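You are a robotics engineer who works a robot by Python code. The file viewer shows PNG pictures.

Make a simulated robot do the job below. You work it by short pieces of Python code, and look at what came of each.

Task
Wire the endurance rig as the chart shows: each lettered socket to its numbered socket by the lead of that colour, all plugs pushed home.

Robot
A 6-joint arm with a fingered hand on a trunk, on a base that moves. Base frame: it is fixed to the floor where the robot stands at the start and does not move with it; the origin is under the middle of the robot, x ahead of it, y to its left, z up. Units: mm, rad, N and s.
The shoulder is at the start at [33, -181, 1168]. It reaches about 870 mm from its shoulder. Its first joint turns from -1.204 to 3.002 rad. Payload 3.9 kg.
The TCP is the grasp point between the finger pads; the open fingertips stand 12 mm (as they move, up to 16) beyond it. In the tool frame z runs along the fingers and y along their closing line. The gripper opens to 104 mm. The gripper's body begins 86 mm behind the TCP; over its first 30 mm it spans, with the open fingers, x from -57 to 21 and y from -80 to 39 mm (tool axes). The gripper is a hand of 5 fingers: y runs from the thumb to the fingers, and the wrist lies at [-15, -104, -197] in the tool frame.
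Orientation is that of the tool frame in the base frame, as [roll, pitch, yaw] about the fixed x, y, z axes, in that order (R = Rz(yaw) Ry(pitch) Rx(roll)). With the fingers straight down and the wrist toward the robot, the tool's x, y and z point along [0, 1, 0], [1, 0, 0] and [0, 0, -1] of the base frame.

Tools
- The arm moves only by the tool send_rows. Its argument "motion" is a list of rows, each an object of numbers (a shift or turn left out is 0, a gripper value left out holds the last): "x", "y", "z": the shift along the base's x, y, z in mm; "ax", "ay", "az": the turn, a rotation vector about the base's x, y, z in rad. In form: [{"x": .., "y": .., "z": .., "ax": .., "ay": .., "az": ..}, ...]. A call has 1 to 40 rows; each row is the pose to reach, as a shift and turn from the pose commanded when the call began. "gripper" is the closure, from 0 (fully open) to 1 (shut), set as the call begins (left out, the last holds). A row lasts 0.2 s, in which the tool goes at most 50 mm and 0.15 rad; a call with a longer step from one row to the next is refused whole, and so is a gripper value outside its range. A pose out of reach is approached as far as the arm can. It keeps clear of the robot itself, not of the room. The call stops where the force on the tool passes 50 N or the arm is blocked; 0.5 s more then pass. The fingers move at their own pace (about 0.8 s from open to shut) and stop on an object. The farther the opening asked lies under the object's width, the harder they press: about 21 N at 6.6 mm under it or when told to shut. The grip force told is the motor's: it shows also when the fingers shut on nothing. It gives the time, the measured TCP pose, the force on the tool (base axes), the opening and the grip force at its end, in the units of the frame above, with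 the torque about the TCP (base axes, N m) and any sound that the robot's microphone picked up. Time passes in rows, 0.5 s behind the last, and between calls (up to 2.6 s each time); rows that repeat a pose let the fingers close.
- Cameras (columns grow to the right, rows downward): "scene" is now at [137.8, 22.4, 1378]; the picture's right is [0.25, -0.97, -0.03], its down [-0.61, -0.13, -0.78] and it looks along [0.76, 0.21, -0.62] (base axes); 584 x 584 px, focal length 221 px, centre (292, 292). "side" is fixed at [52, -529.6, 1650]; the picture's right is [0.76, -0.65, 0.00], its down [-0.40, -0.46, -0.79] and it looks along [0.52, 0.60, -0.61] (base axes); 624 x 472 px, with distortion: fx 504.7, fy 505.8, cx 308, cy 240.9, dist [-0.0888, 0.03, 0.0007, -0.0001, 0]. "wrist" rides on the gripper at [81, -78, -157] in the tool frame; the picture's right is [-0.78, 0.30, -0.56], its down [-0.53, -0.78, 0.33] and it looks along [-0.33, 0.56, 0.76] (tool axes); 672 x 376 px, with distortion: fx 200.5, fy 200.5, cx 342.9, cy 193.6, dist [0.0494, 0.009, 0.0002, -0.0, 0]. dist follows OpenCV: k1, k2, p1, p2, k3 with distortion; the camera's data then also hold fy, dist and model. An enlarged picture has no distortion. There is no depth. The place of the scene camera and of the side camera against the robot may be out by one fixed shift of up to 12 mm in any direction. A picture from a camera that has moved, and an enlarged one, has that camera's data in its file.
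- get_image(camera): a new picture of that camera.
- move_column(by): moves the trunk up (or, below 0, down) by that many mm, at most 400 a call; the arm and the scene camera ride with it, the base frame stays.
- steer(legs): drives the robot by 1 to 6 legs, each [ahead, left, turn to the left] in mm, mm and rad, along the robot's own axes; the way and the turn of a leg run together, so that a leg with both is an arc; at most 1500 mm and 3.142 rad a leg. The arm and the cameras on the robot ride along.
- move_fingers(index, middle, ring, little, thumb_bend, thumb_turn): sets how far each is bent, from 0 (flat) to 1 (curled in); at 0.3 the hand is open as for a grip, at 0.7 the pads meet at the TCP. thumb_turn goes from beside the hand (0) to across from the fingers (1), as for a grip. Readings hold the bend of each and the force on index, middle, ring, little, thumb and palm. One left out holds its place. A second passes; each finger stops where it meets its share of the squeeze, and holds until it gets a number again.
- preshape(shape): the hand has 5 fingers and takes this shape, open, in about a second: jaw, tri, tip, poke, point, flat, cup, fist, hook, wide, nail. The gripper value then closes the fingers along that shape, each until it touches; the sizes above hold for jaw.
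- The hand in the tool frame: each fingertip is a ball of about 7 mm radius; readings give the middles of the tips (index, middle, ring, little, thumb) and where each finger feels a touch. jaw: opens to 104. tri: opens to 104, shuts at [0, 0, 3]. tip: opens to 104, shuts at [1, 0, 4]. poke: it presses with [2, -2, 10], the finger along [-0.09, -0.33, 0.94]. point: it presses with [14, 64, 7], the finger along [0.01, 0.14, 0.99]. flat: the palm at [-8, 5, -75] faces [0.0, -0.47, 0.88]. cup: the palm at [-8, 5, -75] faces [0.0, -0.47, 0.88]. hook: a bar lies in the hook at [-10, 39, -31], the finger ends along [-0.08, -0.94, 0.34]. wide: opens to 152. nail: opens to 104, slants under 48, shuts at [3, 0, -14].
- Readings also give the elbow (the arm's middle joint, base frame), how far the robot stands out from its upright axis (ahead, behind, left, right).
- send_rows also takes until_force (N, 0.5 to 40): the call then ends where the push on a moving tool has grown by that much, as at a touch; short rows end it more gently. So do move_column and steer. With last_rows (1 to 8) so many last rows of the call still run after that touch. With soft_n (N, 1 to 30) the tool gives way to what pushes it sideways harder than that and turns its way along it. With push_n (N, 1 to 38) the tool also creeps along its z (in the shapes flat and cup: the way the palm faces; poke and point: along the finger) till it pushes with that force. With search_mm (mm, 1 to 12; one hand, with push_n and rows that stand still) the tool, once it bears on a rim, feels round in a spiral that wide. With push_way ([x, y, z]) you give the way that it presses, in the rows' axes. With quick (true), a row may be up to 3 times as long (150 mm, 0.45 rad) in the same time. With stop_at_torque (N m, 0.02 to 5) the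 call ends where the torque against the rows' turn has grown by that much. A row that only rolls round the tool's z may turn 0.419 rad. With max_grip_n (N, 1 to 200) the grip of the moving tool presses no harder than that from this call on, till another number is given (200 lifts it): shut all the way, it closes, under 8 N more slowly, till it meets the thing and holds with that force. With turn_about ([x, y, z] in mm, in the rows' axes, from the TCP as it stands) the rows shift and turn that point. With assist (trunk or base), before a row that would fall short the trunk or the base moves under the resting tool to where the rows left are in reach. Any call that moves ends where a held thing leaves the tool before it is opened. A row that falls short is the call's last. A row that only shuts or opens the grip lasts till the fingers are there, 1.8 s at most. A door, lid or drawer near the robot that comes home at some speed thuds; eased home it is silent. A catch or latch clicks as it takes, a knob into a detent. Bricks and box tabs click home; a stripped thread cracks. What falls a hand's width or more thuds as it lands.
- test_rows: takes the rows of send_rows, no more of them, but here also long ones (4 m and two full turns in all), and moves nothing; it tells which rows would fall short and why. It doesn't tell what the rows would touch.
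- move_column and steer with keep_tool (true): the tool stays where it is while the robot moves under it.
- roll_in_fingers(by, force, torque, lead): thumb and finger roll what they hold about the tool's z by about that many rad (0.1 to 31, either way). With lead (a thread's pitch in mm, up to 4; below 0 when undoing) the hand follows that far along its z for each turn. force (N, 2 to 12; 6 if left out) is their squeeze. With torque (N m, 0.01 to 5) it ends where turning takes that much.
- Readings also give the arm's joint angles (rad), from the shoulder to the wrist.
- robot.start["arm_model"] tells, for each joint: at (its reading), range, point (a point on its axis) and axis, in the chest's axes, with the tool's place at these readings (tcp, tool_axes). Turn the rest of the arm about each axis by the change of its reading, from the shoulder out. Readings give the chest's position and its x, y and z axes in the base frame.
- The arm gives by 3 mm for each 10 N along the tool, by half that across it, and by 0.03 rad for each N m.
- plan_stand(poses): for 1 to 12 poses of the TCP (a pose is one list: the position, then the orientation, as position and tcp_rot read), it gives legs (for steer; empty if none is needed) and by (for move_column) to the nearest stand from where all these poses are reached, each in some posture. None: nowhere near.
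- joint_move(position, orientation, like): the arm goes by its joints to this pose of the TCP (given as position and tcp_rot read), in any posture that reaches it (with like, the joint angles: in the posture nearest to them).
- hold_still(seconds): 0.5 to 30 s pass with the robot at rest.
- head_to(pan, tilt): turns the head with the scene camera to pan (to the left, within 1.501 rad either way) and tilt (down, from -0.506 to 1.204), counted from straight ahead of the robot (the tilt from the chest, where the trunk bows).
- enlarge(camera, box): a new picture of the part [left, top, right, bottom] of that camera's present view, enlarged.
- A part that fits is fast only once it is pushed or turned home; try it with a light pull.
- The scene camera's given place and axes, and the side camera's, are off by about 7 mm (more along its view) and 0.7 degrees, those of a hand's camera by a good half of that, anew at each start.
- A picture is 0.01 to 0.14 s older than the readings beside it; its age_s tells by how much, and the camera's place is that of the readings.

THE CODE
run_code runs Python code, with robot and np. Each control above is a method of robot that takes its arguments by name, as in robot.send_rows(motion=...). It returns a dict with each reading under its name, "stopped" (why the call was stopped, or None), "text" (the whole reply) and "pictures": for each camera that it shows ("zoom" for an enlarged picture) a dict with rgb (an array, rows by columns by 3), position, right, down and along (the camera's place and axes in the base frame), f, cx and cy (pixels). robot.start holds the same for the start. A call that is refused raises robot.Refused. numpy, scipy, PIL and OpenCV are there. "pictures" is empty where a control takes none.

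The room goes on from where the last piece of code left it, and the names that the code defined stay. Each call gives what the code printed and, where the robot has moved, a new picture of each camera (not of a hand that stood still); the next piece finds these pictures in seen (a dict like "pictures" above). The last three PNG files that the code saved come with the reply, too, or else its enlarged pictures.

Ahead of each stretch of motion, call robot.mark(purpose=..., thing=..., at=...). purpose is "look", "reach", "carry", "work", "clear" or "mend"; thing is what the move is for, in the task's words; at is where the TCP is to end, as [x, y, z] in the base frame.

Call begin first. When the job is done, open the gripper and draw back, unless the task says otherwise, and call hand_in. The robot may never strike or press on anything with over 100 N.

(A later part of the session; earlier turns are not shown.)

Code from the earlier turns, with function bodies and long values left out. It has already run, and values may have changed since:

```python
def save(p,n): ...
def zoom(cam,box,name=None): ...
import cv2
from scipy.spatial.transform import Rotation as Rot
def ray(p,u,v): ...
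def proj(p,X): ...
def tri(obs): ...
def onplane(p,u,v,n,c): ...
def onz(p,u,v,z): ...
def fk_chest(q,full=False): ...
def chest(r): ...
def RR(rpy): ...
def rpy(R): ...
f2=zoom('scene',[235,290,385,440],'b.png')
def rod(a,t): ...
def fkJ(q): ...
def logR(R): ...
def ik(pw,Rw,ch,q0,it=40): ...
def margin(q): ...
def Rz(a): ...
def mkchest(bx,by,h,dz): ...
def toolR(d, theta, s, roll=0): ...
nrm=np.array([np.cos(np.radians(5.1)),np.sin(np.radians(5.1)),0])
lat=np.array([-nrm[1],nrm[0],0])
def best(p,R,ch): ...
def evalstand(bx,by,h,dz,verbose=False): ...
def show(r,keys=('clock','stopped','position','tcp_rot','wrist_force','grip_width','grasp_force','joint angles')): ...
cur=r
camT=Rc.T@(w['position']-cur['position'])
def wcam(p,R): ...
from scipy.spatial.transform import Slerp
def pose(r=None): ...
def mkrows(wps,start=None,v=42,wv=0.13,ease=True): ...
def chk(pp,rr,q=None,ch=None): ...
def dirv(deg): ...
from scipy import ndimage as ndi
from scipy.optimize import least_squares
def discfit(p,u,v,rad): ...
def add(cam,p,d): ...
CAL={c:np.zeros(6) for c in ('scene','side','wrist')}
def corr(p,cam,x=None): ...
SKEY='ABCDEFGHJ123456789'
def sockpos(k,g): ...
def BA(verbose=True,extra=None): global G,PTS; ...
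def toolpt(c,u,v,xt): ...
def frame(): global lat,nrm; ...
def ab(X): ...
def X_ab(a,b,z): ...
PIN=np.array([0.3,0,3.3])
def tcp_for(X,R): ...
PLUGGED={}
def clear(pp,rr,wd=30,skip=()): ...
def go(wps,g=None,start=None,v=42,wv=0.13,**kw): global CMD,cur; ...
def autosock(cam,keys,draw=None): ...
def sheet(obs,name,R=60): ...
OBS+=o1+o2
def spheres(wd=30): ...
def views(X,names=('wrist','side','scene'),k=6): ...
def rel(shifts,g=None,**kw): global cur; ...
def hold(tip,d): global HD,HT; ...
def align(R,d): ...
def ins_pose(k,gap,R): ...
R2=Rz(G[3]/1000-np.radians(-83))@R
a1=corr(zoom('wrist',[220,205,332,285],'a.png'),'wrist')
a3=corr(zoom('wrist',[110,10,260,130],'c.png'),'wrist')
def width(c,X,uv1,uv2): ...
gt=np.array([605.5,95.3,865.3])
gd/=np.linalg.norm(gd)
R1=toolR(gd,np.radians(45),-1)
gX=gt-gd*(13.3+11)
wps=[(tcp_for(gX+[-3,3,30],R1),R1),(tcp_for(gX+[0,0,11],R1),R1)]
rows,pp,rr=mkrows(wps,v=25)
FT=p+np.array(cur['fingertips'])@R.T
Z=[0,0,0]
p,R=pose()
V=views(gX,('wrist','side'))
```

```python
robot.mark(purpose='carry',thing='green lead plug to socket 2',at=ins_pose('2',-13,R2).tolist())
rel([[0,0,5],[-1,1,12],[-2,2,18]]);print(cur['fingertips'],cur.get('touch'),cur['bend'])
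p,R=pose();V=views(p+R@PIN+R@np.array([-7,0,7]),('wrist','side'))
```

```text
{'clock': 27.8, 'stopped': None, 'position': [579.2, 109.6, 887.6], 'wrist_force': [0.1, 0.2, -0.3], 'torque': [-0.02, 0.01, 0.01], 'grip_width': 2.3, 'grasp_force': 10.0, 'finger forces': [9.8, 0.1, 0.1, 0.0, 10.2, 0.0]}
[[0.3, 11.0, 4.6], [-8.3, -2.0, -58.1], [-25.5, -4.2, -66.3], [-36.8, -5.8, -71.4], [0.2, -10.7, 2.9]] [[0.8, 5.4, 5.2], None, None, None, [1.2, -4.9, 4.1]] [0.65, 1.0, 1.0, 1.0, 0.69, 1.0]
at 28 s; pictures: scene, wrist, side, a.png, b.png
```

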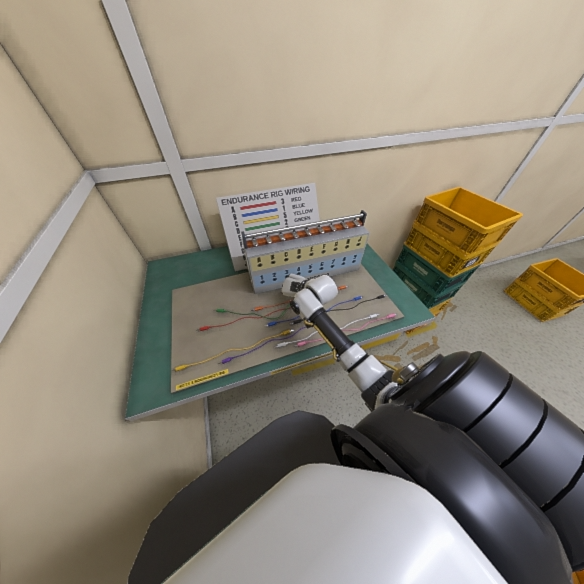

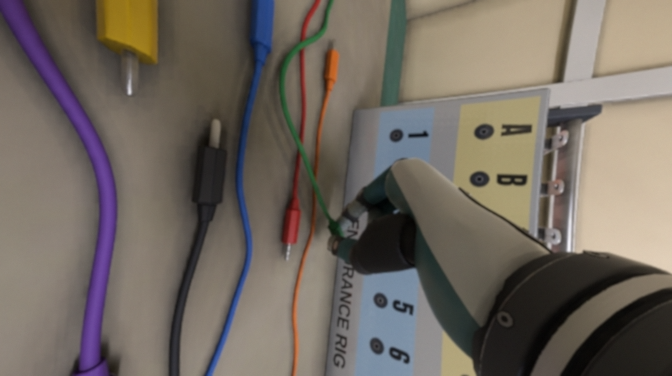

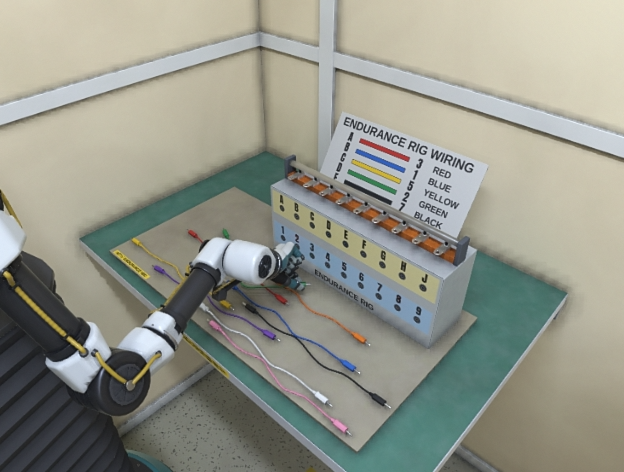

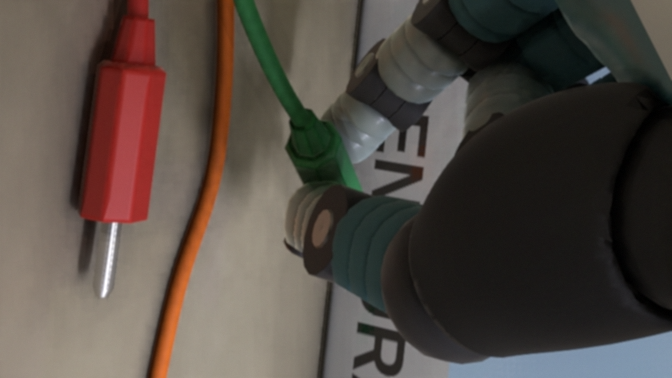

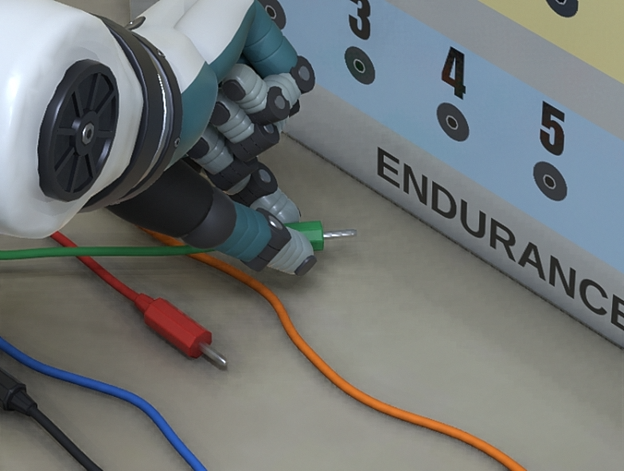

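```python
LPIN,LBODY,LREL=13.3,27.0,8.0
def fitplug(obs,s=-1,prior=1.5,verbose=True,th0=45):
    # obs: (pic,dist from tip,u,v)
    global HT,HD
    p,R=pose();T=cur.get('touch');
    pc=np.array([1.0,0.2,4.3])
    def un(x):
        d=np.array([s*np.cos(x[3])*np.cos(x[4]),np.sin(x[4]),np.sin(x[3])*np.cos(x[4])]);return x[:3],d
    def res(x):
        t,d=un(x);out=[]
        for c,L,u,v in obs:
            X=p+R@(t-L*d);out+=list((proj(c,X)[0]-[u,v])*((X-c['position'])@c['along'])/c['f']/0.5)
        e=(pc-t)-d*((pc-t)@d);out+=list(e/prior);out+=[x[4]/0.06,(x[3]-np.radians(th0))/0.5]
        return np.array(out)
    th=np.radians(th0);x0=np.r_[pc+28*np.array([s*np.cos(th),0,np.sin(th)]),th,0]
    r=least_squares(res,x0);HT,HD=un(r.x)
    if verbose:
        print('HT',HT,'theta',np.degrees(r.x[3]).round(1),'skew',np.degrees(r.x[4]).round(1),'pinch from tip',((HT-pc)@HD).round(1),'res',r.fun.round(1))
        d=R@HD;print('tip ab',ab(p+R@HT),'yaw rel',np.degrees(np.arctan2(d@lat,d@nrm)).round(1),'pitch',np.degrees(np.arcsin(d[2])).round(1))
fitplug([(V['side'],0,357,232),(V['side'],LPIN,322,236),(V['wrist'],LPIN+LBODY+LREL,304,119),(V['wrist'],LPIN+LBODY,315,145)])
```

```text
HT [-19.89   0.17  19.11] theta 39.4 skew 0.5 pinch from tip 25.5 res [ 0.  -0.1  0.2  0.4 -0.1  0.9  0.  -1.3  0.8  0.2  0.9  0.1 -0.2]
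tip ab [  40.   -133.67  884.97] yaw rel -33.4 pitch -1.0
at 28 s; pictures: none, as the robot has not moved
```

```python
def level_R(roll=0.0,d=None):
    # tool orientation that points the held plug along d, closing line level (then rolled)
    d=nrm if d is None else d
    y=np.array([0,1.,0]);y=y-HD*(y@HD);y/=np.linalg.norm(y);A=np.stack([HD,y,np.cross(HD,y)],1)
    sg=1 if HD[0]<0 else -1
    yw=np.cross([0,0,1.],d)*sg;yw/=np.linalg.norm(yw);B=np.stack([d,yw,np.cross(d,yw)],1)
    return rod(d,roll)@B@A.T
R2=level_R();p,R=pose();p2=ins_pose('2',8,R2)
Rm=Slerp([0,1],Rot.from_matrix([R,R2]))([0.7]).as_matrix()
wps=[(ins_pose('2',28,R2)-lat*22-[0,0,6],Rm[0]),(p2,R2)]
rows,pp,rr=mkrows(wps,v=25,wv=0.1);print(chk(pp,rr),clear(pp,rr,12),clear([ins_pose('2',-13.3,R2)],[R2],12))
go(wps,v=25,wv=0.1);print(cur['fingertips'],cur.get('touch'),cur['finger forces'])
def look(k):
    global V
    p,R=pose();V=views(p+R@(HT-HD*8))
    for c in V: print(c,'tip,front,rear,relief,socket',proj(V[c],[p+R@(HT-L*HD) for L in (0,LPIN,LPIN+LBODY,LPIN+LBODY+LREL)]+[sockpos(k,G)]).round().tolist())
look('2')
```

```text
{'n': 7, 'margin': 0.78, 'err': 0.0, 'dq': 0.13, 'q': [0.26, 0.45, 0.0, 1.6, 0.94, -1.08, -1.54]} {'rig': (21.3, 'lpip', 6), 'rail': (44.4, 'lpip', 6), 'mat': (22.2, 'itip', 0)} {'rig': (0.0, 'lpip', 0), 'rail': (23.7, 'lpip', 0), 'mat': (52.7, 'itip', 0)}
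{'clock': 29.8, 'stopped': None, 'position': [601.1, 184.0, 923.1], 'tcp_rot': [-3.141, 0.687, -3.068], 'wrist_force': [0.4, -0.5, 0.1], 'grip_width': 4.3, 'grasp_force': 9.2, 'joint angles': [0.255, 0.447, 0.0, 1.623, 0.923, -1.093, -1.525]}
  err [ 0.51  1.88 -0.14] [-0.03  0.05 -0.12]
[[1.9, 11.3, 5.6], [-8.3, -2.0, -58.1], [-25.5, -4.2, -66.3], [-36.8, -5.8, -71.4], [0.2, -10.7, 2.9]] [[1.7, 7.4, 5.0], None, None, None, [1.0, -5.1, 3.5]] [10.2, 0.1, 0.1, 0.1, 10.2, 0.1]
wrist tip,front,rear,relief,socket [[348.0, 208.0], [334.0, 183.0], [300.0, 123.0], [289.0, 102.0], [354.0, 228.0]]
side tip,front,rear,relief,socket [[332.0, 233.0], [308.0, 248.0], [257.0, 279.0], [241.0, 289.0], [349.0, 226.0]]
scene tip,front,rear,relief,socket [[295.0, 286.0], [300.0, 301.0], [311.0, 331.0], [314.0, 340.0], [294.0, 278.0]]
at 30 s; pictures: scene, wrist, side, a.png, b.png, c.png
```

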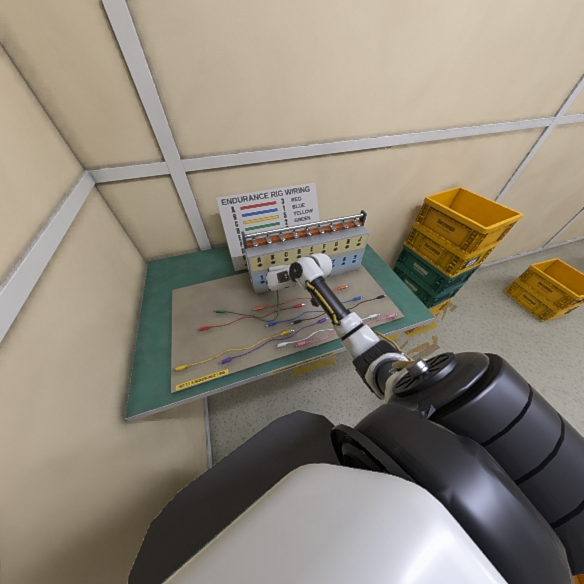

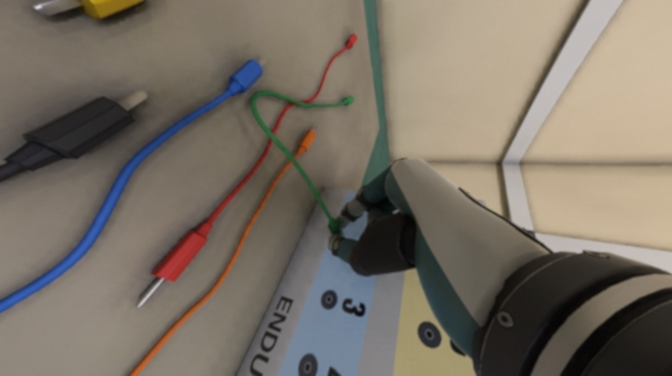

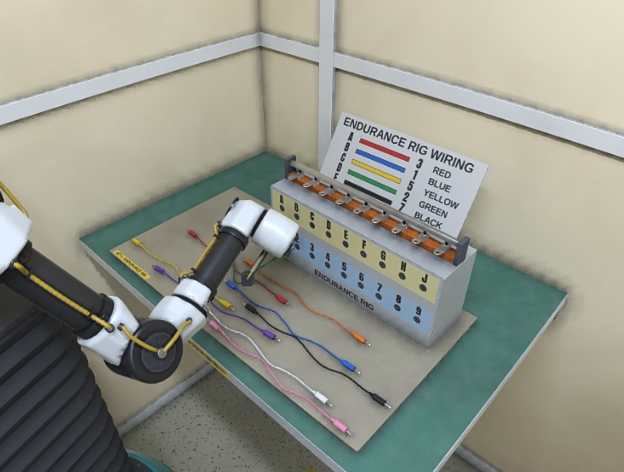

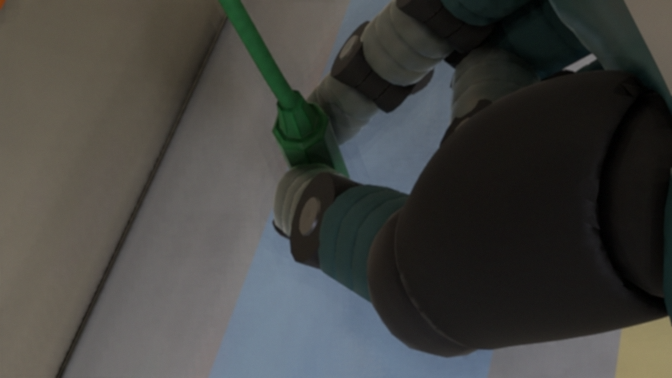

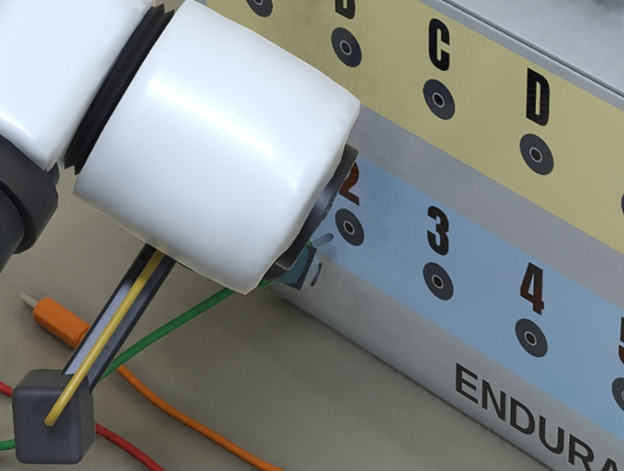

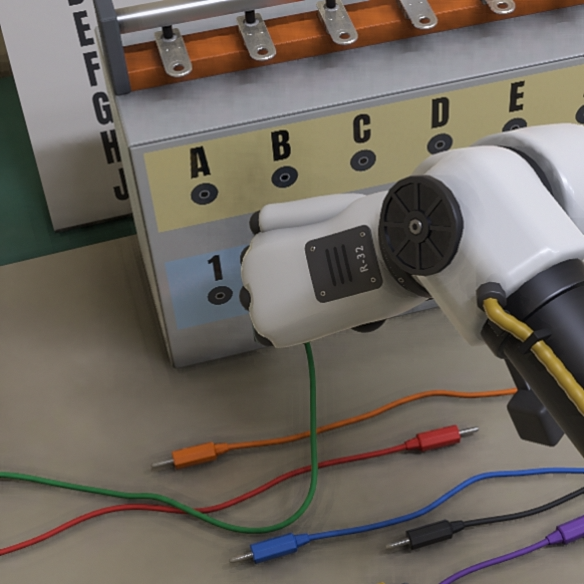

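```python
o1=autosock('wrist','34CD');sheet(o1,'a.png')
OBS+=[o for o in o1 if o[2] in '34C'];BA();frame()
V={c:corr(zz,c) for c,zz in (('side',zoom('side',[262,225,314,265],'b.png')),)}
p,R=pose();print(proj(V['side'],[p+R@HT,p+R@(HT-LPIN*HD),sockpos('2',G)]),ab(p+R@HT),ab(sockpos('2',G)))
```

```text
3 [-1.24  3.73]
4 None
C [0.47 4.26]
D None
rms 0.7219437614632902
{'scene': array([ 2.27,  2.88, -2.83,  4.04, -3.97,  6.74]), 'side': array([ 3.68,  6.74, -3.51,  2.58, -1.41,  2.65]), 'wrist': array([  1.21,  -4.26,  -0.44,  -4.74,  -5.36, -10.83])}
G [ 633.5   233.2  1005.18   84.07   48.15   85.31] sd [0.46 0.37 0.55 0.7  0.03 0.15]
  out scene J [-2.02 -0.65]
  out wrist 3 [ 2.12 -4.24]
  out wrist C [-1.42 -5.12]
[[382.17 264.44]
 [333.67 294.28]
 [420.47 252.48]] [  8.92 -46.43 920.94] [ -0.   -48.15 919.87]
at 30 s; pictures: a.png, b.png
```

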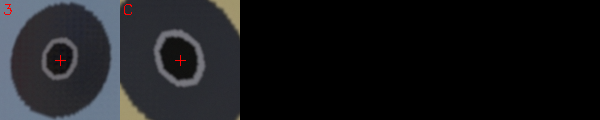

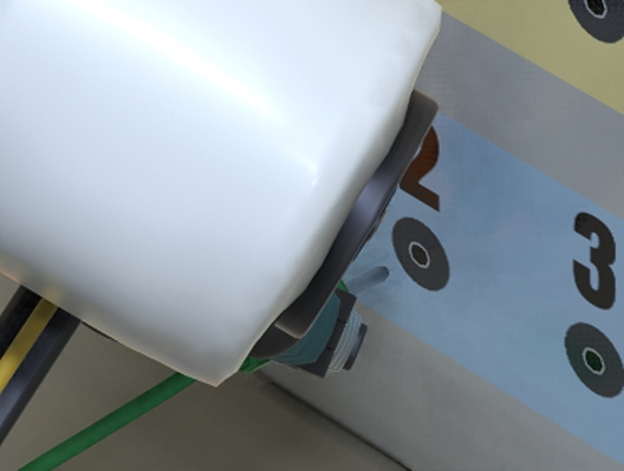

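```python
b1=zoom('wrist',[250,270,450,376],'a.png');b2=zoom('wrist',[120,200,290,320],'b.png');b3=zoom('wrist',[220,20,380,170],'c.png')
print(cur['position'],cur['tcp_rot'],b1['position'],pose()[0]+pose()[1]@camT,(pose()[1].T@np.stack([b1['right'],b1['down'],b1['along']],1)).T.round(4).tolist())
```

```text
[601.1, 184.0, 923.1] [-3.141, 0.687, -3.068] [445.1  94.  994.7] [443.14  94.7  992.27] [[-0.777, 0.2966, -0.5554], [-0.5341, -0.7777, 0.3317], [-0.3335, 0.5543, 0.7627]]
at 30 s; pictures: a.png, b.png, c.png
```

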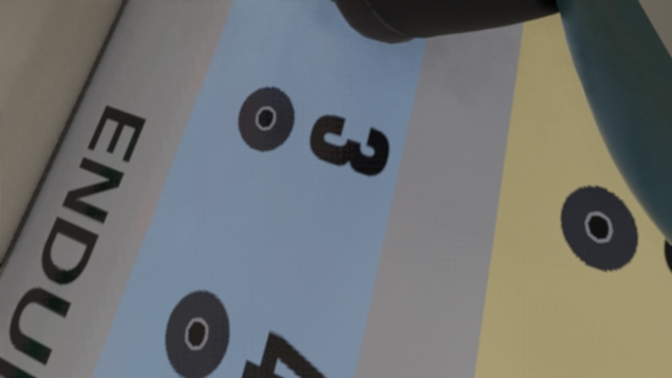

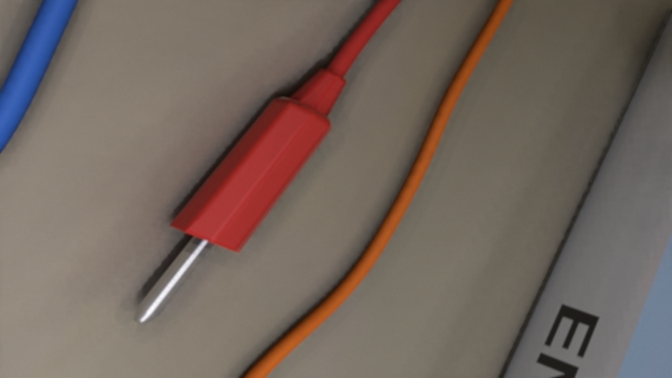

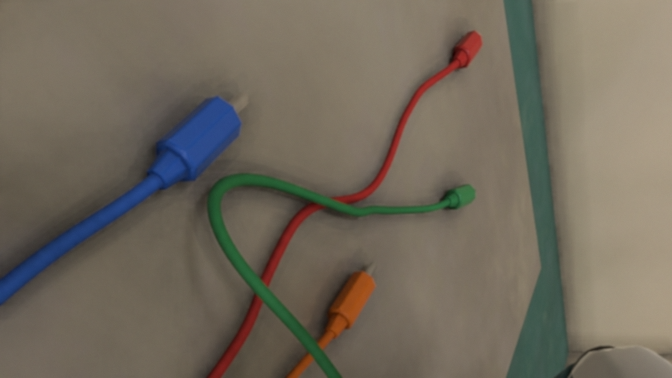

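```python
add('wrist',b1,{'4':(197.5,333.5)});add('wrist',b2,{'redR':(142,322)});add('wrist',b3,{'blueL':(248,98),'orangeL':(373,264)})
add('scene',f2,{'orangeL':(41,151)})
add('wrist',a1,{'redR':(188,299)});add('wrist',a3,{'yellowR':(230,303),'blueL':(610,98)})
def vkey(cam,p): return (cam,)+tuple(np.round(p['position']/2.0).astype(int).tolist())
def groups(obs):
    g=[];ids=[]
    for o in obs:
        if o[0]=='side': ids.append(-1);continue
        for j,(c,x) in enumerate(g):
            if c==o[0] and np.linalg.norm(x-o[1]['position'])<4: ids.append(j);break
        else: g.append((o[0],o[1]['position']));ids.append(len(g)-1)
    return g,ids
def BA2(sv=(0.8,2.5),verbose=True):
    global G,PTS,VOFF
    names=sorted({o[2] for o in OBS if len(o[2])>1});names=[n for n in names if sum(o[2]==n for o in OBS)>1]
    use=[o for o in OBS if o[2] in names or len(o[2])==1]
    X0=[tri([(o[1],o[3],o[4]) for o in OBS if o[2]==n])[0] for n in names]
    g,ids=groups(use);nv=len(g)
    x0=np.r_[CAL['scene'],CAL['side'],CAL['wrist'],G[:4],np.zeros(6*nv),np.ravel(X0)]
    def res(x):
        cal=dict(scene=x[:6],side=x[6:12],wrist=x[12:18]);gg=np.r_[x[18:22],48,85];vo=x[22:22+6*nv].reshape(-1,6);Pp=dict(zip(names,x[22+6*nv:].reshape(-1,3)));out=[];cache={}
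        for (cam,p,k,u,v),j in zip(use,ids):
            X=sockpos(k,gg) if len(k)==1 else Pp[k]
            if id(p) not in cache: cache[id(p)]=corr(p,cam,cal[cam]+(vo[j] if j>=0 else 0))
            c=cache[id(p)];dist=(X-c['position'])@c['along']
            out+=list((proj(c,X)[0]-[u,v])*dist/p['f']/(0.3 if len(k)==1 else 0.8))
        out+=list(x[:6]/[4,4,7,7,7,7])+list(x[6:12]/[5,5,8,7,7,7])+list(x[12:18]/[2.5,2.5,4,5,5,5])
        out+=list((vo/([sv[0]]*3+[sv[1]]*3)).ravel())
        return np.array(out)
    s=least_squares(res,x0,loss='soft_l1',f_scale=2);x=s.x
    CAL.update(scene=x[:6],side=x[6:12],wrist=x[12:18]);G=np.r_[x[18:22],48,85];PTS=dict(zip(names,x[22+6*nv:].reshape(-1,3)));VOFF=x[22:22+6*nv].reshape(-1,6);frame()
    sd=np.sqrt(np.diag(np.linalg.inv(s.jac.T@s.jac)))
    if verbose:
        print('rms',np.sqrt(np.mean(s.fun**2)));print(CAL);print('G',G,'sd',sd[12:22])
        for j in range(nv): print(g[j],VOFF[j])
        for i,o in enumerate(use):
            if np.abs(s.fun[2*i:2*i+2]).max()>2: print('  out',o[0],o[2],s.fun[2*i:2*i+2])
BA2()
```

```text
rms 0.4083621556974509
{'scene': array([ 2.15,  1.47,  0.29,  0.2 , -1.6 ,  5.83]), 'side': array([ 2.88,  7.51, -1.79,  2.  , -0.55,  3.02]), 'wrist': array([ 0.39, -2.54,  0.34, -3.78, -3.26, -9.88])}
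G [ 632.38  231.43 1004.56   84.37   48.     85.  ] sd [1.26 0.83 1.42 2.12 2.12 1.79 1.02 0.83 1.58 1.82]
('scene', array([ 137.8,   22.4, 1378. ])) [-0.18  0.07 -0.82 -0.41  0.18 -0.1 ]
('wrist', array([ 510.6, -254. , 1223.5])) [-0.28  0.04 -0.31  0.12 -0.85  0.04]
('scene', array([  40.1,  332.9, 1550.5])) [ 0.04  0.38 -0.16 -1.09  0.27  0.69]
('wrist', array([ 699.2,  152.9, 1348.2])) [ 0.53 -0.16 -0.5   0.2   0.53 -0.22]
('wrist', array([425.9, 142.3, 986.2])) [-0.22 -0.3  -0.75 -1.54 -0.39 -0.13]
('scene', array([  42.8,  248. , 1524.1])) [ 0.23 -0.4   1.09  1.58 -0.65  0.1 ]
('wrist', array([445.1,  94. , 994.7])) [-0.05 -0.8   0.46  2.53 -0.57 -1.75]
('wrist', array([379.71, 112.4 , 980.69])) [ 0.08  1.07  1.34 -2.17  0.49  0.2 ]
at 30 s; pictures: none, as the robot has not moved
```

```python
p,R=pose(robot.start);w0=robot.start['pictures']['wrist']
camT=R.T@(w0['position']-p);camA=np.array([R.T@w0[k] for k in('right','down','along')]);print(camT,camA.round(4).tolist())
U,_,Vt=np.linalg.svd(camA);camA=U@Vt
def campose(wp):
    A=np.stack([wp['right'],wp['down'],wp['along']],1);U,_,Vt=np.linalg.svd(A);R=U@Vt@camA;return wp['position']-R@camT,R
print(campose(b1)[0],rpy(campose(b1)[1]).round(4).tolist(),cur['position'],cur['tcp_rot'])
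def rawviews(X,cams=('wrist','side'),k=(6,6,6),save_=True):
    out={}
    for cam,fn,kk in zip(cams,'abc',k):
        full=robot.get_image(camera=cam)['pictures'][cam];c=corr(full,cam);H,W=full['rgb'].shape[:2]
        u,v=proj(c,X)[0];hw=W/2/kk;hh=H/2/kk
        l=int(np.clip(u-hw,0,W-2*hw));t=int(np.clip(v-hh,0,H-2*hh))
        out[cam]=zoom(cam,[l,t,int(l+2*hw),int(t+2*hh)],fn+'.png' if save_ else None)
    return out
def solve(pobs,sobs,s,k,th0=42,pc=np.array([1.0,0.2,4.3])):
    # pobs: (cam,rawpic,L,u,v) plug axis points; sobs: (cam,rawpic,key,u,v) sockets
    global HT,HD,PT,RT,PR,RRd
    wp=robot.get_image(camera='wrist')['pictures']['wrist'];p,R=campose(wp)
    def un(x):
        d=np.array([s*np.cos(x[3])*np.cos(x[4]),np.sin(x[4]),np.sin(x[3])*np.cos(x[4])])
        Rd=Rot.from_rotvec(x[8:11]/1000).as_matrix();return x[:3],d,p+x[5:8],Rd@R
    def cam_of(cam,pic,pt,Rt,x):
        if cam=='scene': return corr(pic,cam,CAL[cam]+np.r_[x[11:13],0,0,0,0])
        if cam!='wrist': return corr(pic,cam)
        d=dict(pic);d['position']=pt+Rt@camT;d['right'],d['down'],d['along']=camA@Rt.T;return corr(d,'wrist')
    def res(x):
        t,d,pt,Rt=un(x);out=[]
        for cam,pic,L,u,v in pobs:
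            c=cam_of(cam,pic,pt,Rt,x);X=pt+Rt@(t-L*d);out+=list((proj(c,X)[0]-[u,v])*((X-c['position'])@c['along'])/c['f']/0.4)
        for cam,pic,kk,u,v in sobs:
            c=cam_of(cam,pic,pt,Rt,x);X=sockpos(kk,G);out+=list((proj(c,X)[0]-[u,v])*((X-c['position'])@c['along'])/c['f']/0.3)
        e=(pc-t)-d*((pc-t)@d);out+=list(e/1.3);out+=[x[4]/0.06,(x[3]-np.radians(th0))/0.3,((t-pc)@d-27)/4]
        out+=list(x[5:8]/1.2)+list(x[8:11]/3.5)+list(x[11:13]/1.5)
        return np.array(out)
    th=np.radians(th0);x0=np.r_[pc+28*np.array([s*np.cos(th),0,np.sin(th)]),th,0,np.zeros(8)]
    r=least_squares(res,x0);HT,HD,PT,RT=un(r.x);PR,RRd=p,R
    print('HT',HT,'theta',np.degrees(r.x[3]).round(1),'skew',np.degrees(r.x[4]).round(1),'pinch from tip',((HT-pc)@HD).round(1),'dpose',r.x[5:])
    print('res',r.fun[:2*len(pobs)].round(1),r.fun[2*len(pobs):2*len(pobs)+2*len(sobs)].round(1),r.fun[-14:-11].round(1))
    d=RT@HD;e=ab(PT+RT@HT)-ab(sockpos(k,G));print('tip - socket (a,b,z)',e,'yaw',np.degrees(np.arctan2(d@lat,d@nrm)).round(1),'pitch',np.degrees(np.arcsin(d[2])).round(1))
    return e
p,R=pose();W_=rawviews(p+R@(HT-HD*20),k=(6,8))
sob=[('wrist',b1,'3',266,118.5),('wrist',b1,'4',197.5,333.5),('wrist',b1,'C',599.5,227.5)]
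```

```text
[  82.14  -78.5  -159.33] [[-0.7756, 0.2958, -0.5576], [-0.5356, -0.7758, 0.3336], [-0.3338, 0.5574, 0.7601]]
[603.67 183.63 923.17] [-3.1386, 0.6855, -3.0698] [601.1, 184.0, 923.1] [-3.141, 0.687, -3.068]
at 30 s; pictures: a.png, b.png
```

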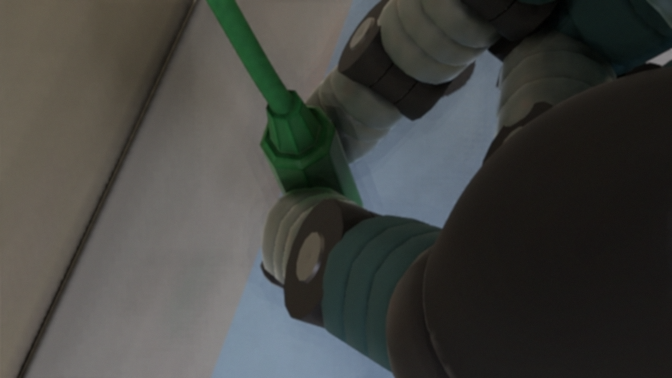

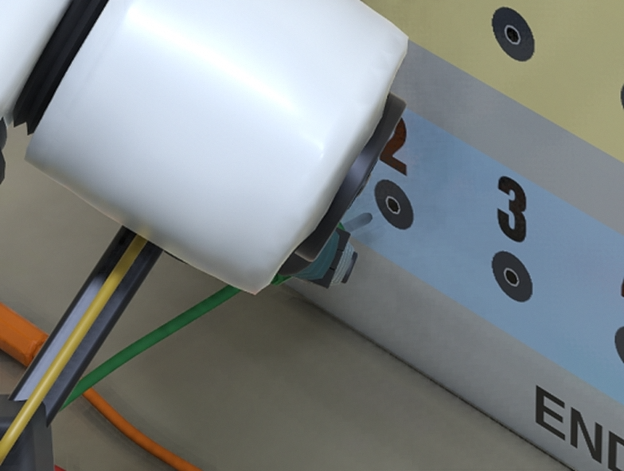

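```python
camT=np.array([81.3,-78,-157.5])
camA=(np.array([[-0.7756,0.2958,-0.5576],[-0.5356,-0.7758,0.3336],[-0.3338,0.5574,0.7601]])+np.array([[-0.777,0.2966,-0.5554],[-0.5341,-0.7777,0.3317],[-0.3335,0.5543,0.7627]])+np.array([[-0.7759,0.2962,-0.5571],[-0.534,-0.7786,0.3296],[-0.3362,0.5531,0.7622]]))/3
U,_,Vt=np.linalg.svd(camA);camA=U@Vt
LR=LPIN+LBODY;LE=LR+LREL
e=solve([('wrist',W_['wrist'],LE,284,104),('wrist',W_['wrist'],LR,298,137),('side',W_['side'],0,371.5,216)],sob,-1,'2',39)
print(proj(corr(W_['side'],'side'),sockpos('2',G)),discfit(W_['side'],393,205,20))
```

```text
HT [-17.53  -1.87  21.96] theta 41.8 skew -2.8 pinch from tip 25.7 dpose [ 0.12  1.35 -0.48 -0.84 -0.    0.58  0.    0.  ]
res [ 0.4  0.6 -0.3 -0.6 -0.1 -0.2] [ 0.4 -0.1 -0.   0.1 -0.2 -0.2] [-0.4  0.6 -0.4]
tip - socket (a,b,z) [ 6.97  2.   -1.76] yaw -3.5 pitch -2.5
[[393.11 203.35]] (np.float64(393.53373825567047), np.float64(204.04612318496726))
at 30 s; pictures: none, as the robot has not moved
```

```python
def approach(k,depth=15,fstop=4,first=3.0,step=2.5,roll=None,**kw):
    # from the solved true pose (PT,RT): line the pin up and advance until a touch
    global cur,T0,RI
    RI=align(RT,nrm);gap=(ab(PT+RT@HT)-ab(sockpos(k,G)))[0]
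    a=Rot.from_matrix(RI@RT.T).as_rotvec();rows=[]
    gaps=[min(gap-1,first+1.5),min(gap-2,first)]
    while gaps[-1]>-depth: gaps.append(gaps[-1]-step)
    for g_ in gaps:
        d=ins_pose(k,g_,RI)-PT;rows.append(dict(x=float(d[0]),y=float(d[1]),z=float(d[2]),ax=float(a[0]),ay=float(a[1]),az=float(a[2])))
    cur=robot.send_rows(motion=rows,until_force=fstop,**kw);show(cur,('clock','stopped','wrist_force','torque','grasp_force','finger forces'));status(k)
def status(k):
    wp=robot.get_image(camera='wrist')['pictures']['wrist'];p,R=campose(wp)
    R2_=R@RRd.T@RT if False else (RT@RRd.T)@R;tip=p+(PT-PR)+R2_@HT
    F=np.array(cur['wrist_force'])
    print('tip - socket',ab(tip)-ab(sockpos(k,G)),'force (in,lat,z)',np.array([F@nrm,F@lat,F[2]]),'touch',cur.get('touch'),[l for l in cur['text'].split('\n') if 'sound' in l or 'click' in l or 'heard' in l])
robot.mark(purpose='work',thing='push green plug into socket 2',at=ins_pose('2',-13.3,RT).tolist())
approach('2')
p,R=pose();W_=rawviews(p+R@(HT-HD*20),k=(6,8))
```

```text
{'clock': 31.5, 'stopped': "stopped in row 6: the force on the tool changed by as much as was asked; the commanded pose now lies on the row's line, as far along as the tool got", 'wrist_force': [-2.2, -0.2, 0.4], 'torque': [0.01, 0.07, 0.0], 'grasp_force': 15.6, 'finger forces': [16.1, 0.0, 0.1, 0.1, 15.8, 0.0]}
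tip - socket [ 1.47  2.04 -1.81] force (in,lat,z) [-2.21 -0.01  0.4 ] touch [[1.2, 7.2, 4.5], None, None, None, [2.4, -3.5, 4.0]] []
at 31 s; pictures: scene, wrist, side, a.png, b.png
```

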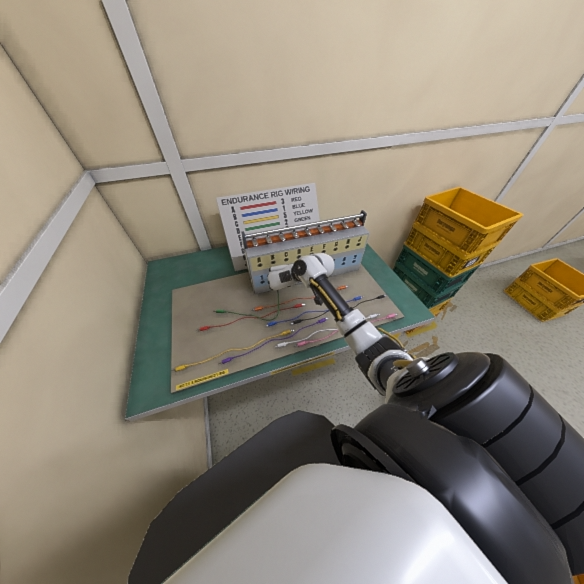

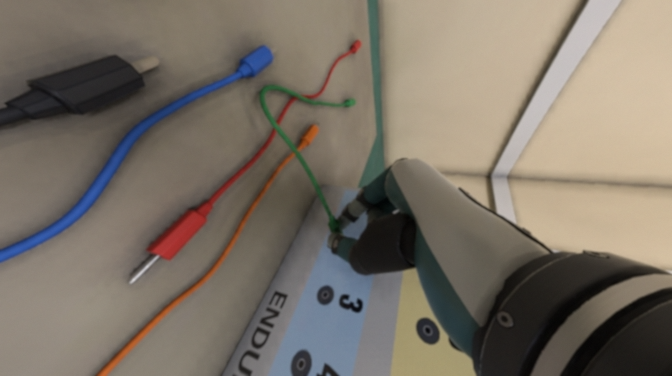

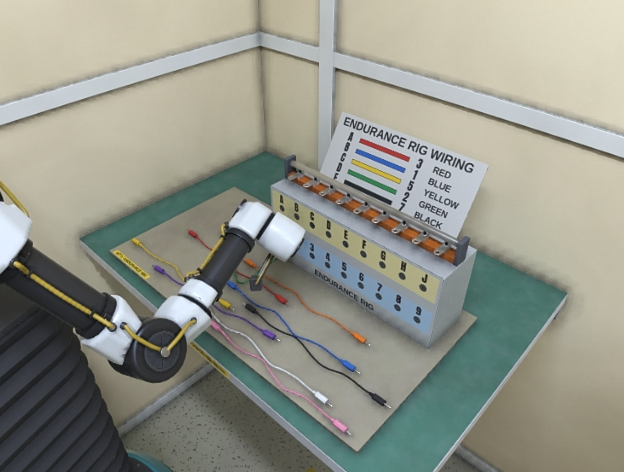

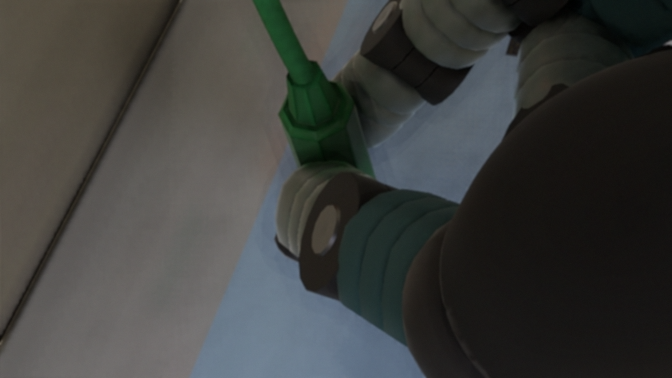

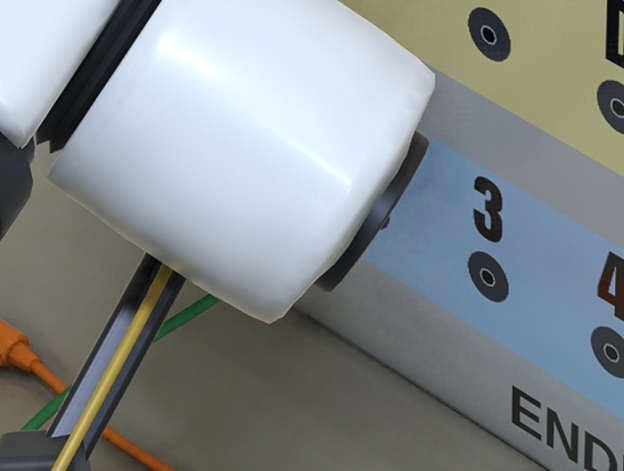

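```python
def ringfit(z,u,v,rad):
    # centre of the bright ring/black hole inside the dark disc
    g=z['rgb'].astype(float).mean(2);R=int(rad*0.75)+2;u0,v0=int(round(u)),int(round(v));H,W=g.shape
    if u0-R<0 or v0-R<0 or u0+R>=W or v0+R>=H: return None
    sub=cv2.resize(g[v0-R:v0+R+1,u0-R:u0+R+1],None,fx=3,fy=3,interpolation=cv2.INTER_CUBIC)
    best=None;med=np.median(sub)
    for th in (med+18,med+12,med+26):
        m=sub>th;f=ndi.binary_fill_holes(m);holes=f&~m;lab,n=ndi.label(holes)
        for l in range(1,n+1):
            A=(lab==l).sum()/9
            if 0.015<A/(np.pi*rad*rad)<0.14 and sub[lab==l].min()<med-8:
                cy,cx=ndi.center_of_mass(lab==l);return (u0-R+(cx+.5)/3-.5,v0-R+(cy+.5)/3-.5)
    return None
def findsocks(cam='wrist',keys=SKEY,maxn=8,verbose=True):
    full=robot.get_image(camera=cam)['pictures'][cam];c=corr(full,cam);H,W=full['rgb'].shape[:2];out=[];cand=[]
    for k in keys:
        if k in PLUGGED: continue
        X=sockpos(k,G);d=X-c['position']
        if d@c['along']<0.45*np.linalg.norm(d) or abs(d@nrm)<0.3*np.linalg.norm(d): continue
        u,v=proj(c,X)[0]
        if 6<u<W-6 and 6<v<H-6: cand.append((np.linalg.norm(d),k,u,v))
    for _,k,u,v in sorted(cand):
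        X=sockpos(k,G);hw=W/12;hh=H/12
        l=int(np.clip(u-hw,0,W-2*hw));t=int(np.clip(v-hh,0,H-2*hh))
        z=zoom(cam,[l,t,int(l+2*hw),int(t+2*hh)]);cz=corr(z,cam);uv=proj(cz,X)[0];rad=7.5*z['f']/((X-cz['position'])@cz['along'])
        d=ringfit(z,*uv,rad*1.15) if cam=='wrist' else discfit(z,*uv,rad)
        if d is not None and np.linalg.norm(np.array(d)-uv)/rad*7.5<6:
            out.append((cam,z,k,*d))
            if verbose: print(k,(np.array(d)-uv)/rad*7.5,end='; ')
        if len(out)>=maxn: break
    print();return out
print(campose(W_['wrist'])[0],cur['position'],PR,PT)
sob=findsocks();sheet(sob,'c.png')
HT0,HD0=HT.copy(),HD.copy()
e=solve([('wrist',W_['wrist'],LE,304,76),('wrist',W_['wrist'],LR,315,111)],sob,-1,'2',41)
print('with earlier in-hand pose',ab(PT+RT@HT0)-ab(sockpos('2',G)))
```

```text
[606.98 182.24 922.94] [606.7, 180.4, 922.6] [601.67 183.52 924.18] [601.78 184.87 923.7 ]
C [-1.12 -0.68]; 4 [-1.3  -0.63]; 3 [-1.26 -0.77]; 
HT [-17.38  -1.24  20.58] theta 40.7 skew -3.2 pinch from tip 24.6 dpose [ 0.83 -0.05  1.13 -0.28 -0.25  0.4   0.    0.  ]
res [-0.3  0.9  0.4 -0.8] [-0.1  0.1  0.2 -0.1  0.2  0.2] [-0.2  0.  -0.2]
tip - socket (a,b,z) [1.94 1.16 0.74] yaw -0.2 pitch 1.1
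with earlier in-hand pose [ 0.88  0.59 -0.19]
at 31 s; pictures: c.png
```

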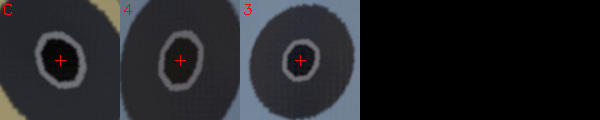

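```python
rel([Z]*3,push_n=11,push_way=nrm.tolist(),search_mm=3);print(cur['text']);status('2')
p,R=pose();W_=rawviews(p+R@(HT-HD*20),k=(6,8))
```

```text
{'clock': 35.0, 'stopped': 'stopped in row 3: it sank and bears again, or is held from two sides; the commanded pose is now the measured one', 'position': [615.3, 179.7, 925.2], 'wrist_force': [-4.5, -0.8, 1.2], 'torque': [-0.04, -0.01, -0.01], 'grip_width': 3.1, 'grasp_force': 20.6, 'finger forces': [20.3, 0.0, 0.0, 0.0, 21.9, 0.1]}
clock: 35.0
position: [615.3, 179.7, 925.2]
tcp_rot: [-3.141, 0.73, -3.021]
wrist_force: [-4.5, -0.8, 1.2]
mean force: [-4.19, -0.67, 0.29]
torque: [-0.04, -0.01, -0.01]
grip_width: 3.1
grasp_force: 20.6
shape: tip
bend: [0.66, 1.0, 1.0, 1.0, 0.69, 1.0]
finger forces: [20.3, 0.0, 0.0, 0.0, 21.9, 0.1]
fingertips: [[1.7, 9.7, 5.7], [-8.3, -2.0, -58.1], [-25.5, -4.2, -66.3], [-36.8, -5.8, -71.4], [0.3, -8.9, 3.6]]
touch: [[2.0, 7.7, 4.7], -, -, -, [2.0, -4.1, 3.8]]
joint angles: [0.288, 0.464, 0.0, 1.562, 0.995, -1.072, -1.635]
elbow: [196.8, 14.2, 1057.6]
joints allow a turn about the tool's z of: [1.047, -1.571]
the tool went since the first touch: [7.4, 0.6, 1.9]
trunk travel left (down, up): [-434.0, 23.0]
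robot x, y, heading: [-43.2, 275.2, 0.384]
stands out: [591.0, 302.0, 284.0, 454.0]
chest position: [-66.4, 261.1, 1330.9]
chest axes: [[0.9284, 0.3716, -0.002], [-0.3716, 0.9284, 0.0032], [0.003, -0.0022, 1.0]]
head pan, tilt: [-0.599, 0.85]
stopped in row 3: it sank and bears again, or is held from two sides; the commanded pose is now the measured one
tip - socket [-6.47 -0.54  3.05] force (in,lat,z) [-4.55 -0.42  1.2 ] touch [[2.0, 7.7, 4.7], None, None, None, [2.0, -4.1, 3.8]] []
at 35 s; pictures: scene, wrist, side, a.png, b.png
```

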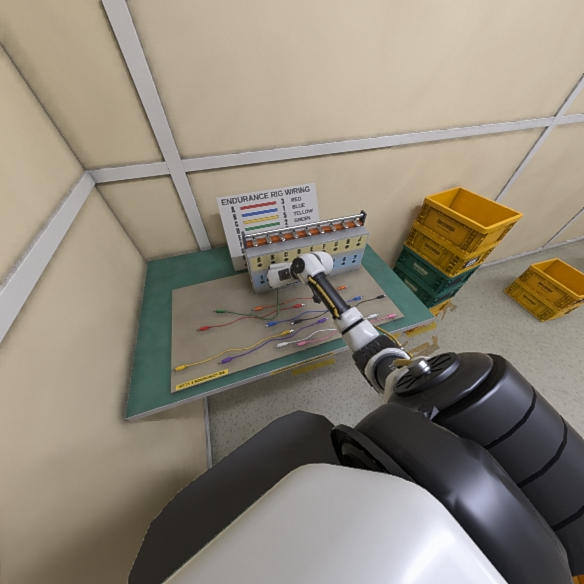

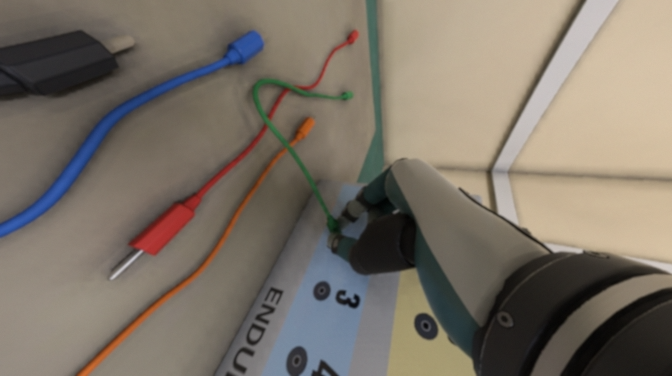

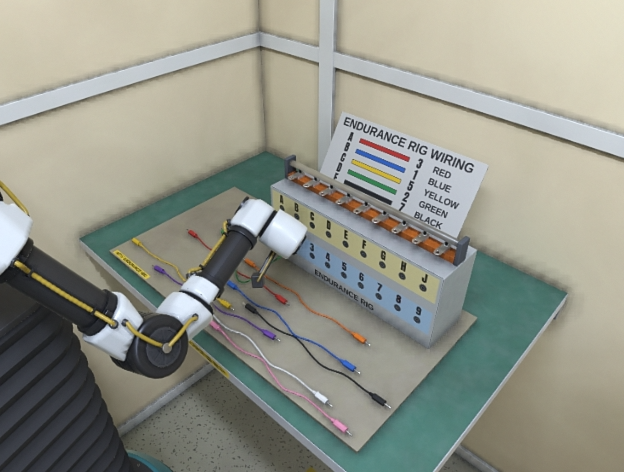

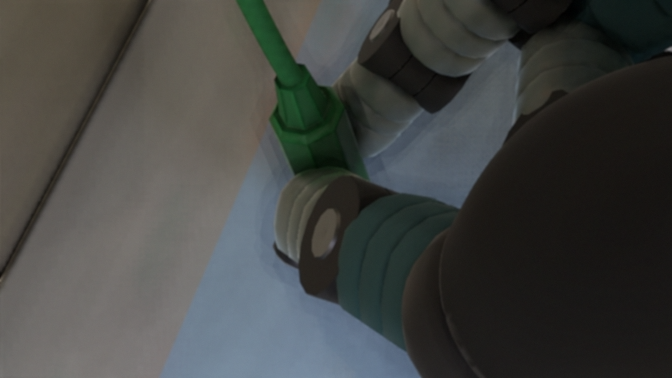

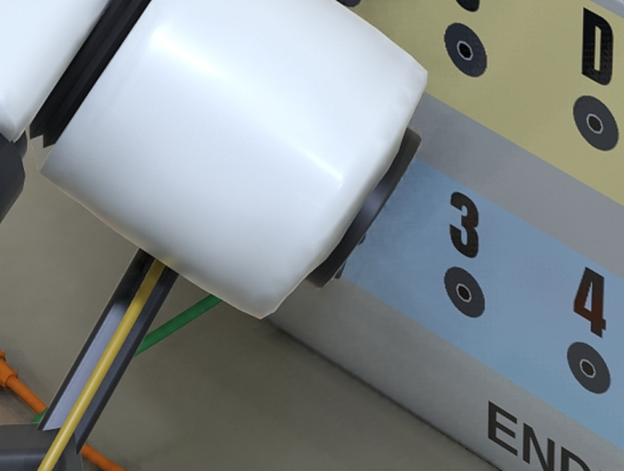

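```python
sob=findsocks()
e=solve([('wrist',W_['wrist'],LE,294,78),('wrist',W_['wrist'],LR,306,113)],sob,-1,'2',41)
print('with earlier in-hand pose',ab(PT+RT@HT0)-ab(sockpos('2',G)))
x=zoom('scene',[240,240,320,320],'a.png');x=zoom('side',[255,215,325,275],'b.png')
```

```text
C [-0.94  0.23]; 4 [-1.14  0.23]; 3 [-1.09  0.14]; 
HT [-16.84  -1.22  19.48] theta 38.6 skew -3.0 pinch from tip 23.5 dpose [ 0.3   0.52  0.85 -0.44 -0.21  0.29  0.    0.  ]
res [-0.5  0.8  0.7 -0.8] [-0.  -0.   0.1 -0.   0.1  0. ] [-0.4  0.2 -0.4]
tip - socket (a,b,z) [-4.86  0.05  3.23] yaw -0.9 pitch 3.3
with earlier in-hand pose [-7.05 -0.52  1.85]
at 35 s; pictures: a.png, b.png
```

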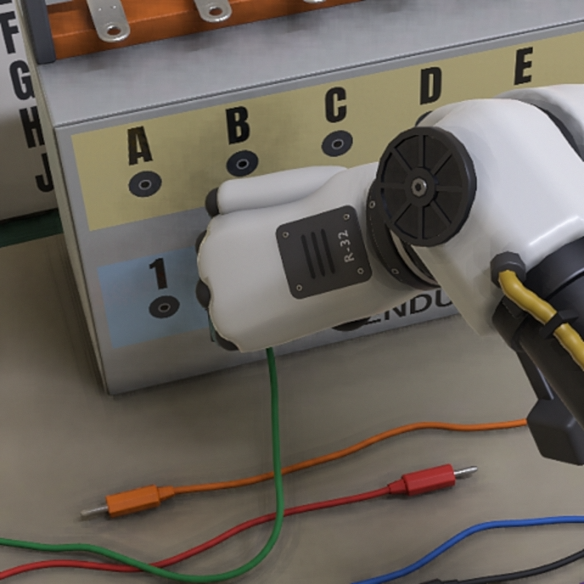

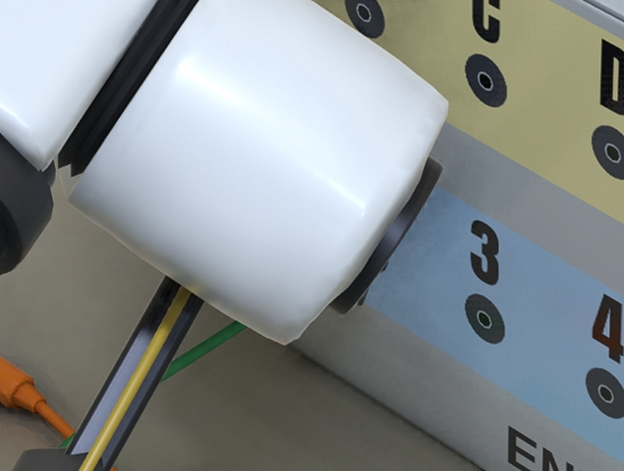

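```python
rel([nrm*1.5*i for i in range(1,10)],until_force=14);print(cur['text']);status('2')
p,R=pose();W_=rawviews(p+R@(HT-HD*20),k=(6,8))
```

```text
{'clock': 37.1, 'stopped': "stopped in row 8: the force on the tool changed by as much as was asked; the commanded pose now lies on the row's line, as far along as the tool got", 'position': [617.4, 180.7, 926.4], 'wrist_force': [-7.2, -2.5, 3.0], 'torque': [-0.02, 0.01, 0.03], 'grip_width': 2.8, 'grasp_force': 21.4, 'finger forces': [19.2, 0.1, 0.1, 0.0, 20.8, 0.1]}
clock: 37.1
position: [617.4, 180.7, 926.4]
tcp_rot: [3.139, 0.722, -3.024]
wrist_force: [-7.2, -2.5, 3.0]
torque: [-0.02, 0.01, 0.03]
grip_width: 2.8
grasp_force: 21.4
shape: tip
bend: [0.67, 1.0, 1.0, 1.0, 0.69, 1.0]
finger forces: [19.2, 0.1, 0.1, 0.0, 20.8, 0.1]
fingertips: [[1.3, 8.8, 4.2], [-8.3, -2.0, -58.1], [-25.5, -4.2, -66.3], [-36.8, -5.8, -71.4], [2.1, -9.9, 2.9]]
touch: [[1.6, 5.9, 4.7], -, -, -, [2.6, -5.0, 4.2]]
joint angles: [0.304, 0.463, 0.0, 1.543, 1.0, -1.082, -1.641]
elbow: [200.7, 18.8, 1056.6]
joints allow a turn about the tool's z of: [1.047, -1.571]
trunk travel left (down, up): [-434.0, 23.0]
robot x, y, heading: [-43.1, 275.2, 0.384]
stands out: [593.0, 302.0, 284.0, 455.0]
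chest position: [-67.8, 259.3, 1331.1]
chest axes: [[0.9283, 0.3717, -0.0009], [-0.3717, 0.9283, 0.0028], [0.0019, -0.0022, 1.0]]
head pan, tilt: [-0.599, 0.85]
stopped in row 8: the force on the tool changed by as much as was asked; the commanded pose now lies on the row's line, as far along as the tool got
tip - socket [-6.99 -1.03  4.16] force (in,lat,z) [-7.39 -1.88  3.  ] touch [[1.6, 5.9, 4.7], None, None, None, [2.6, -5.0, 4.2]] []
at 37 s; pictures: scene, wrist, side, a.png, b.png
```

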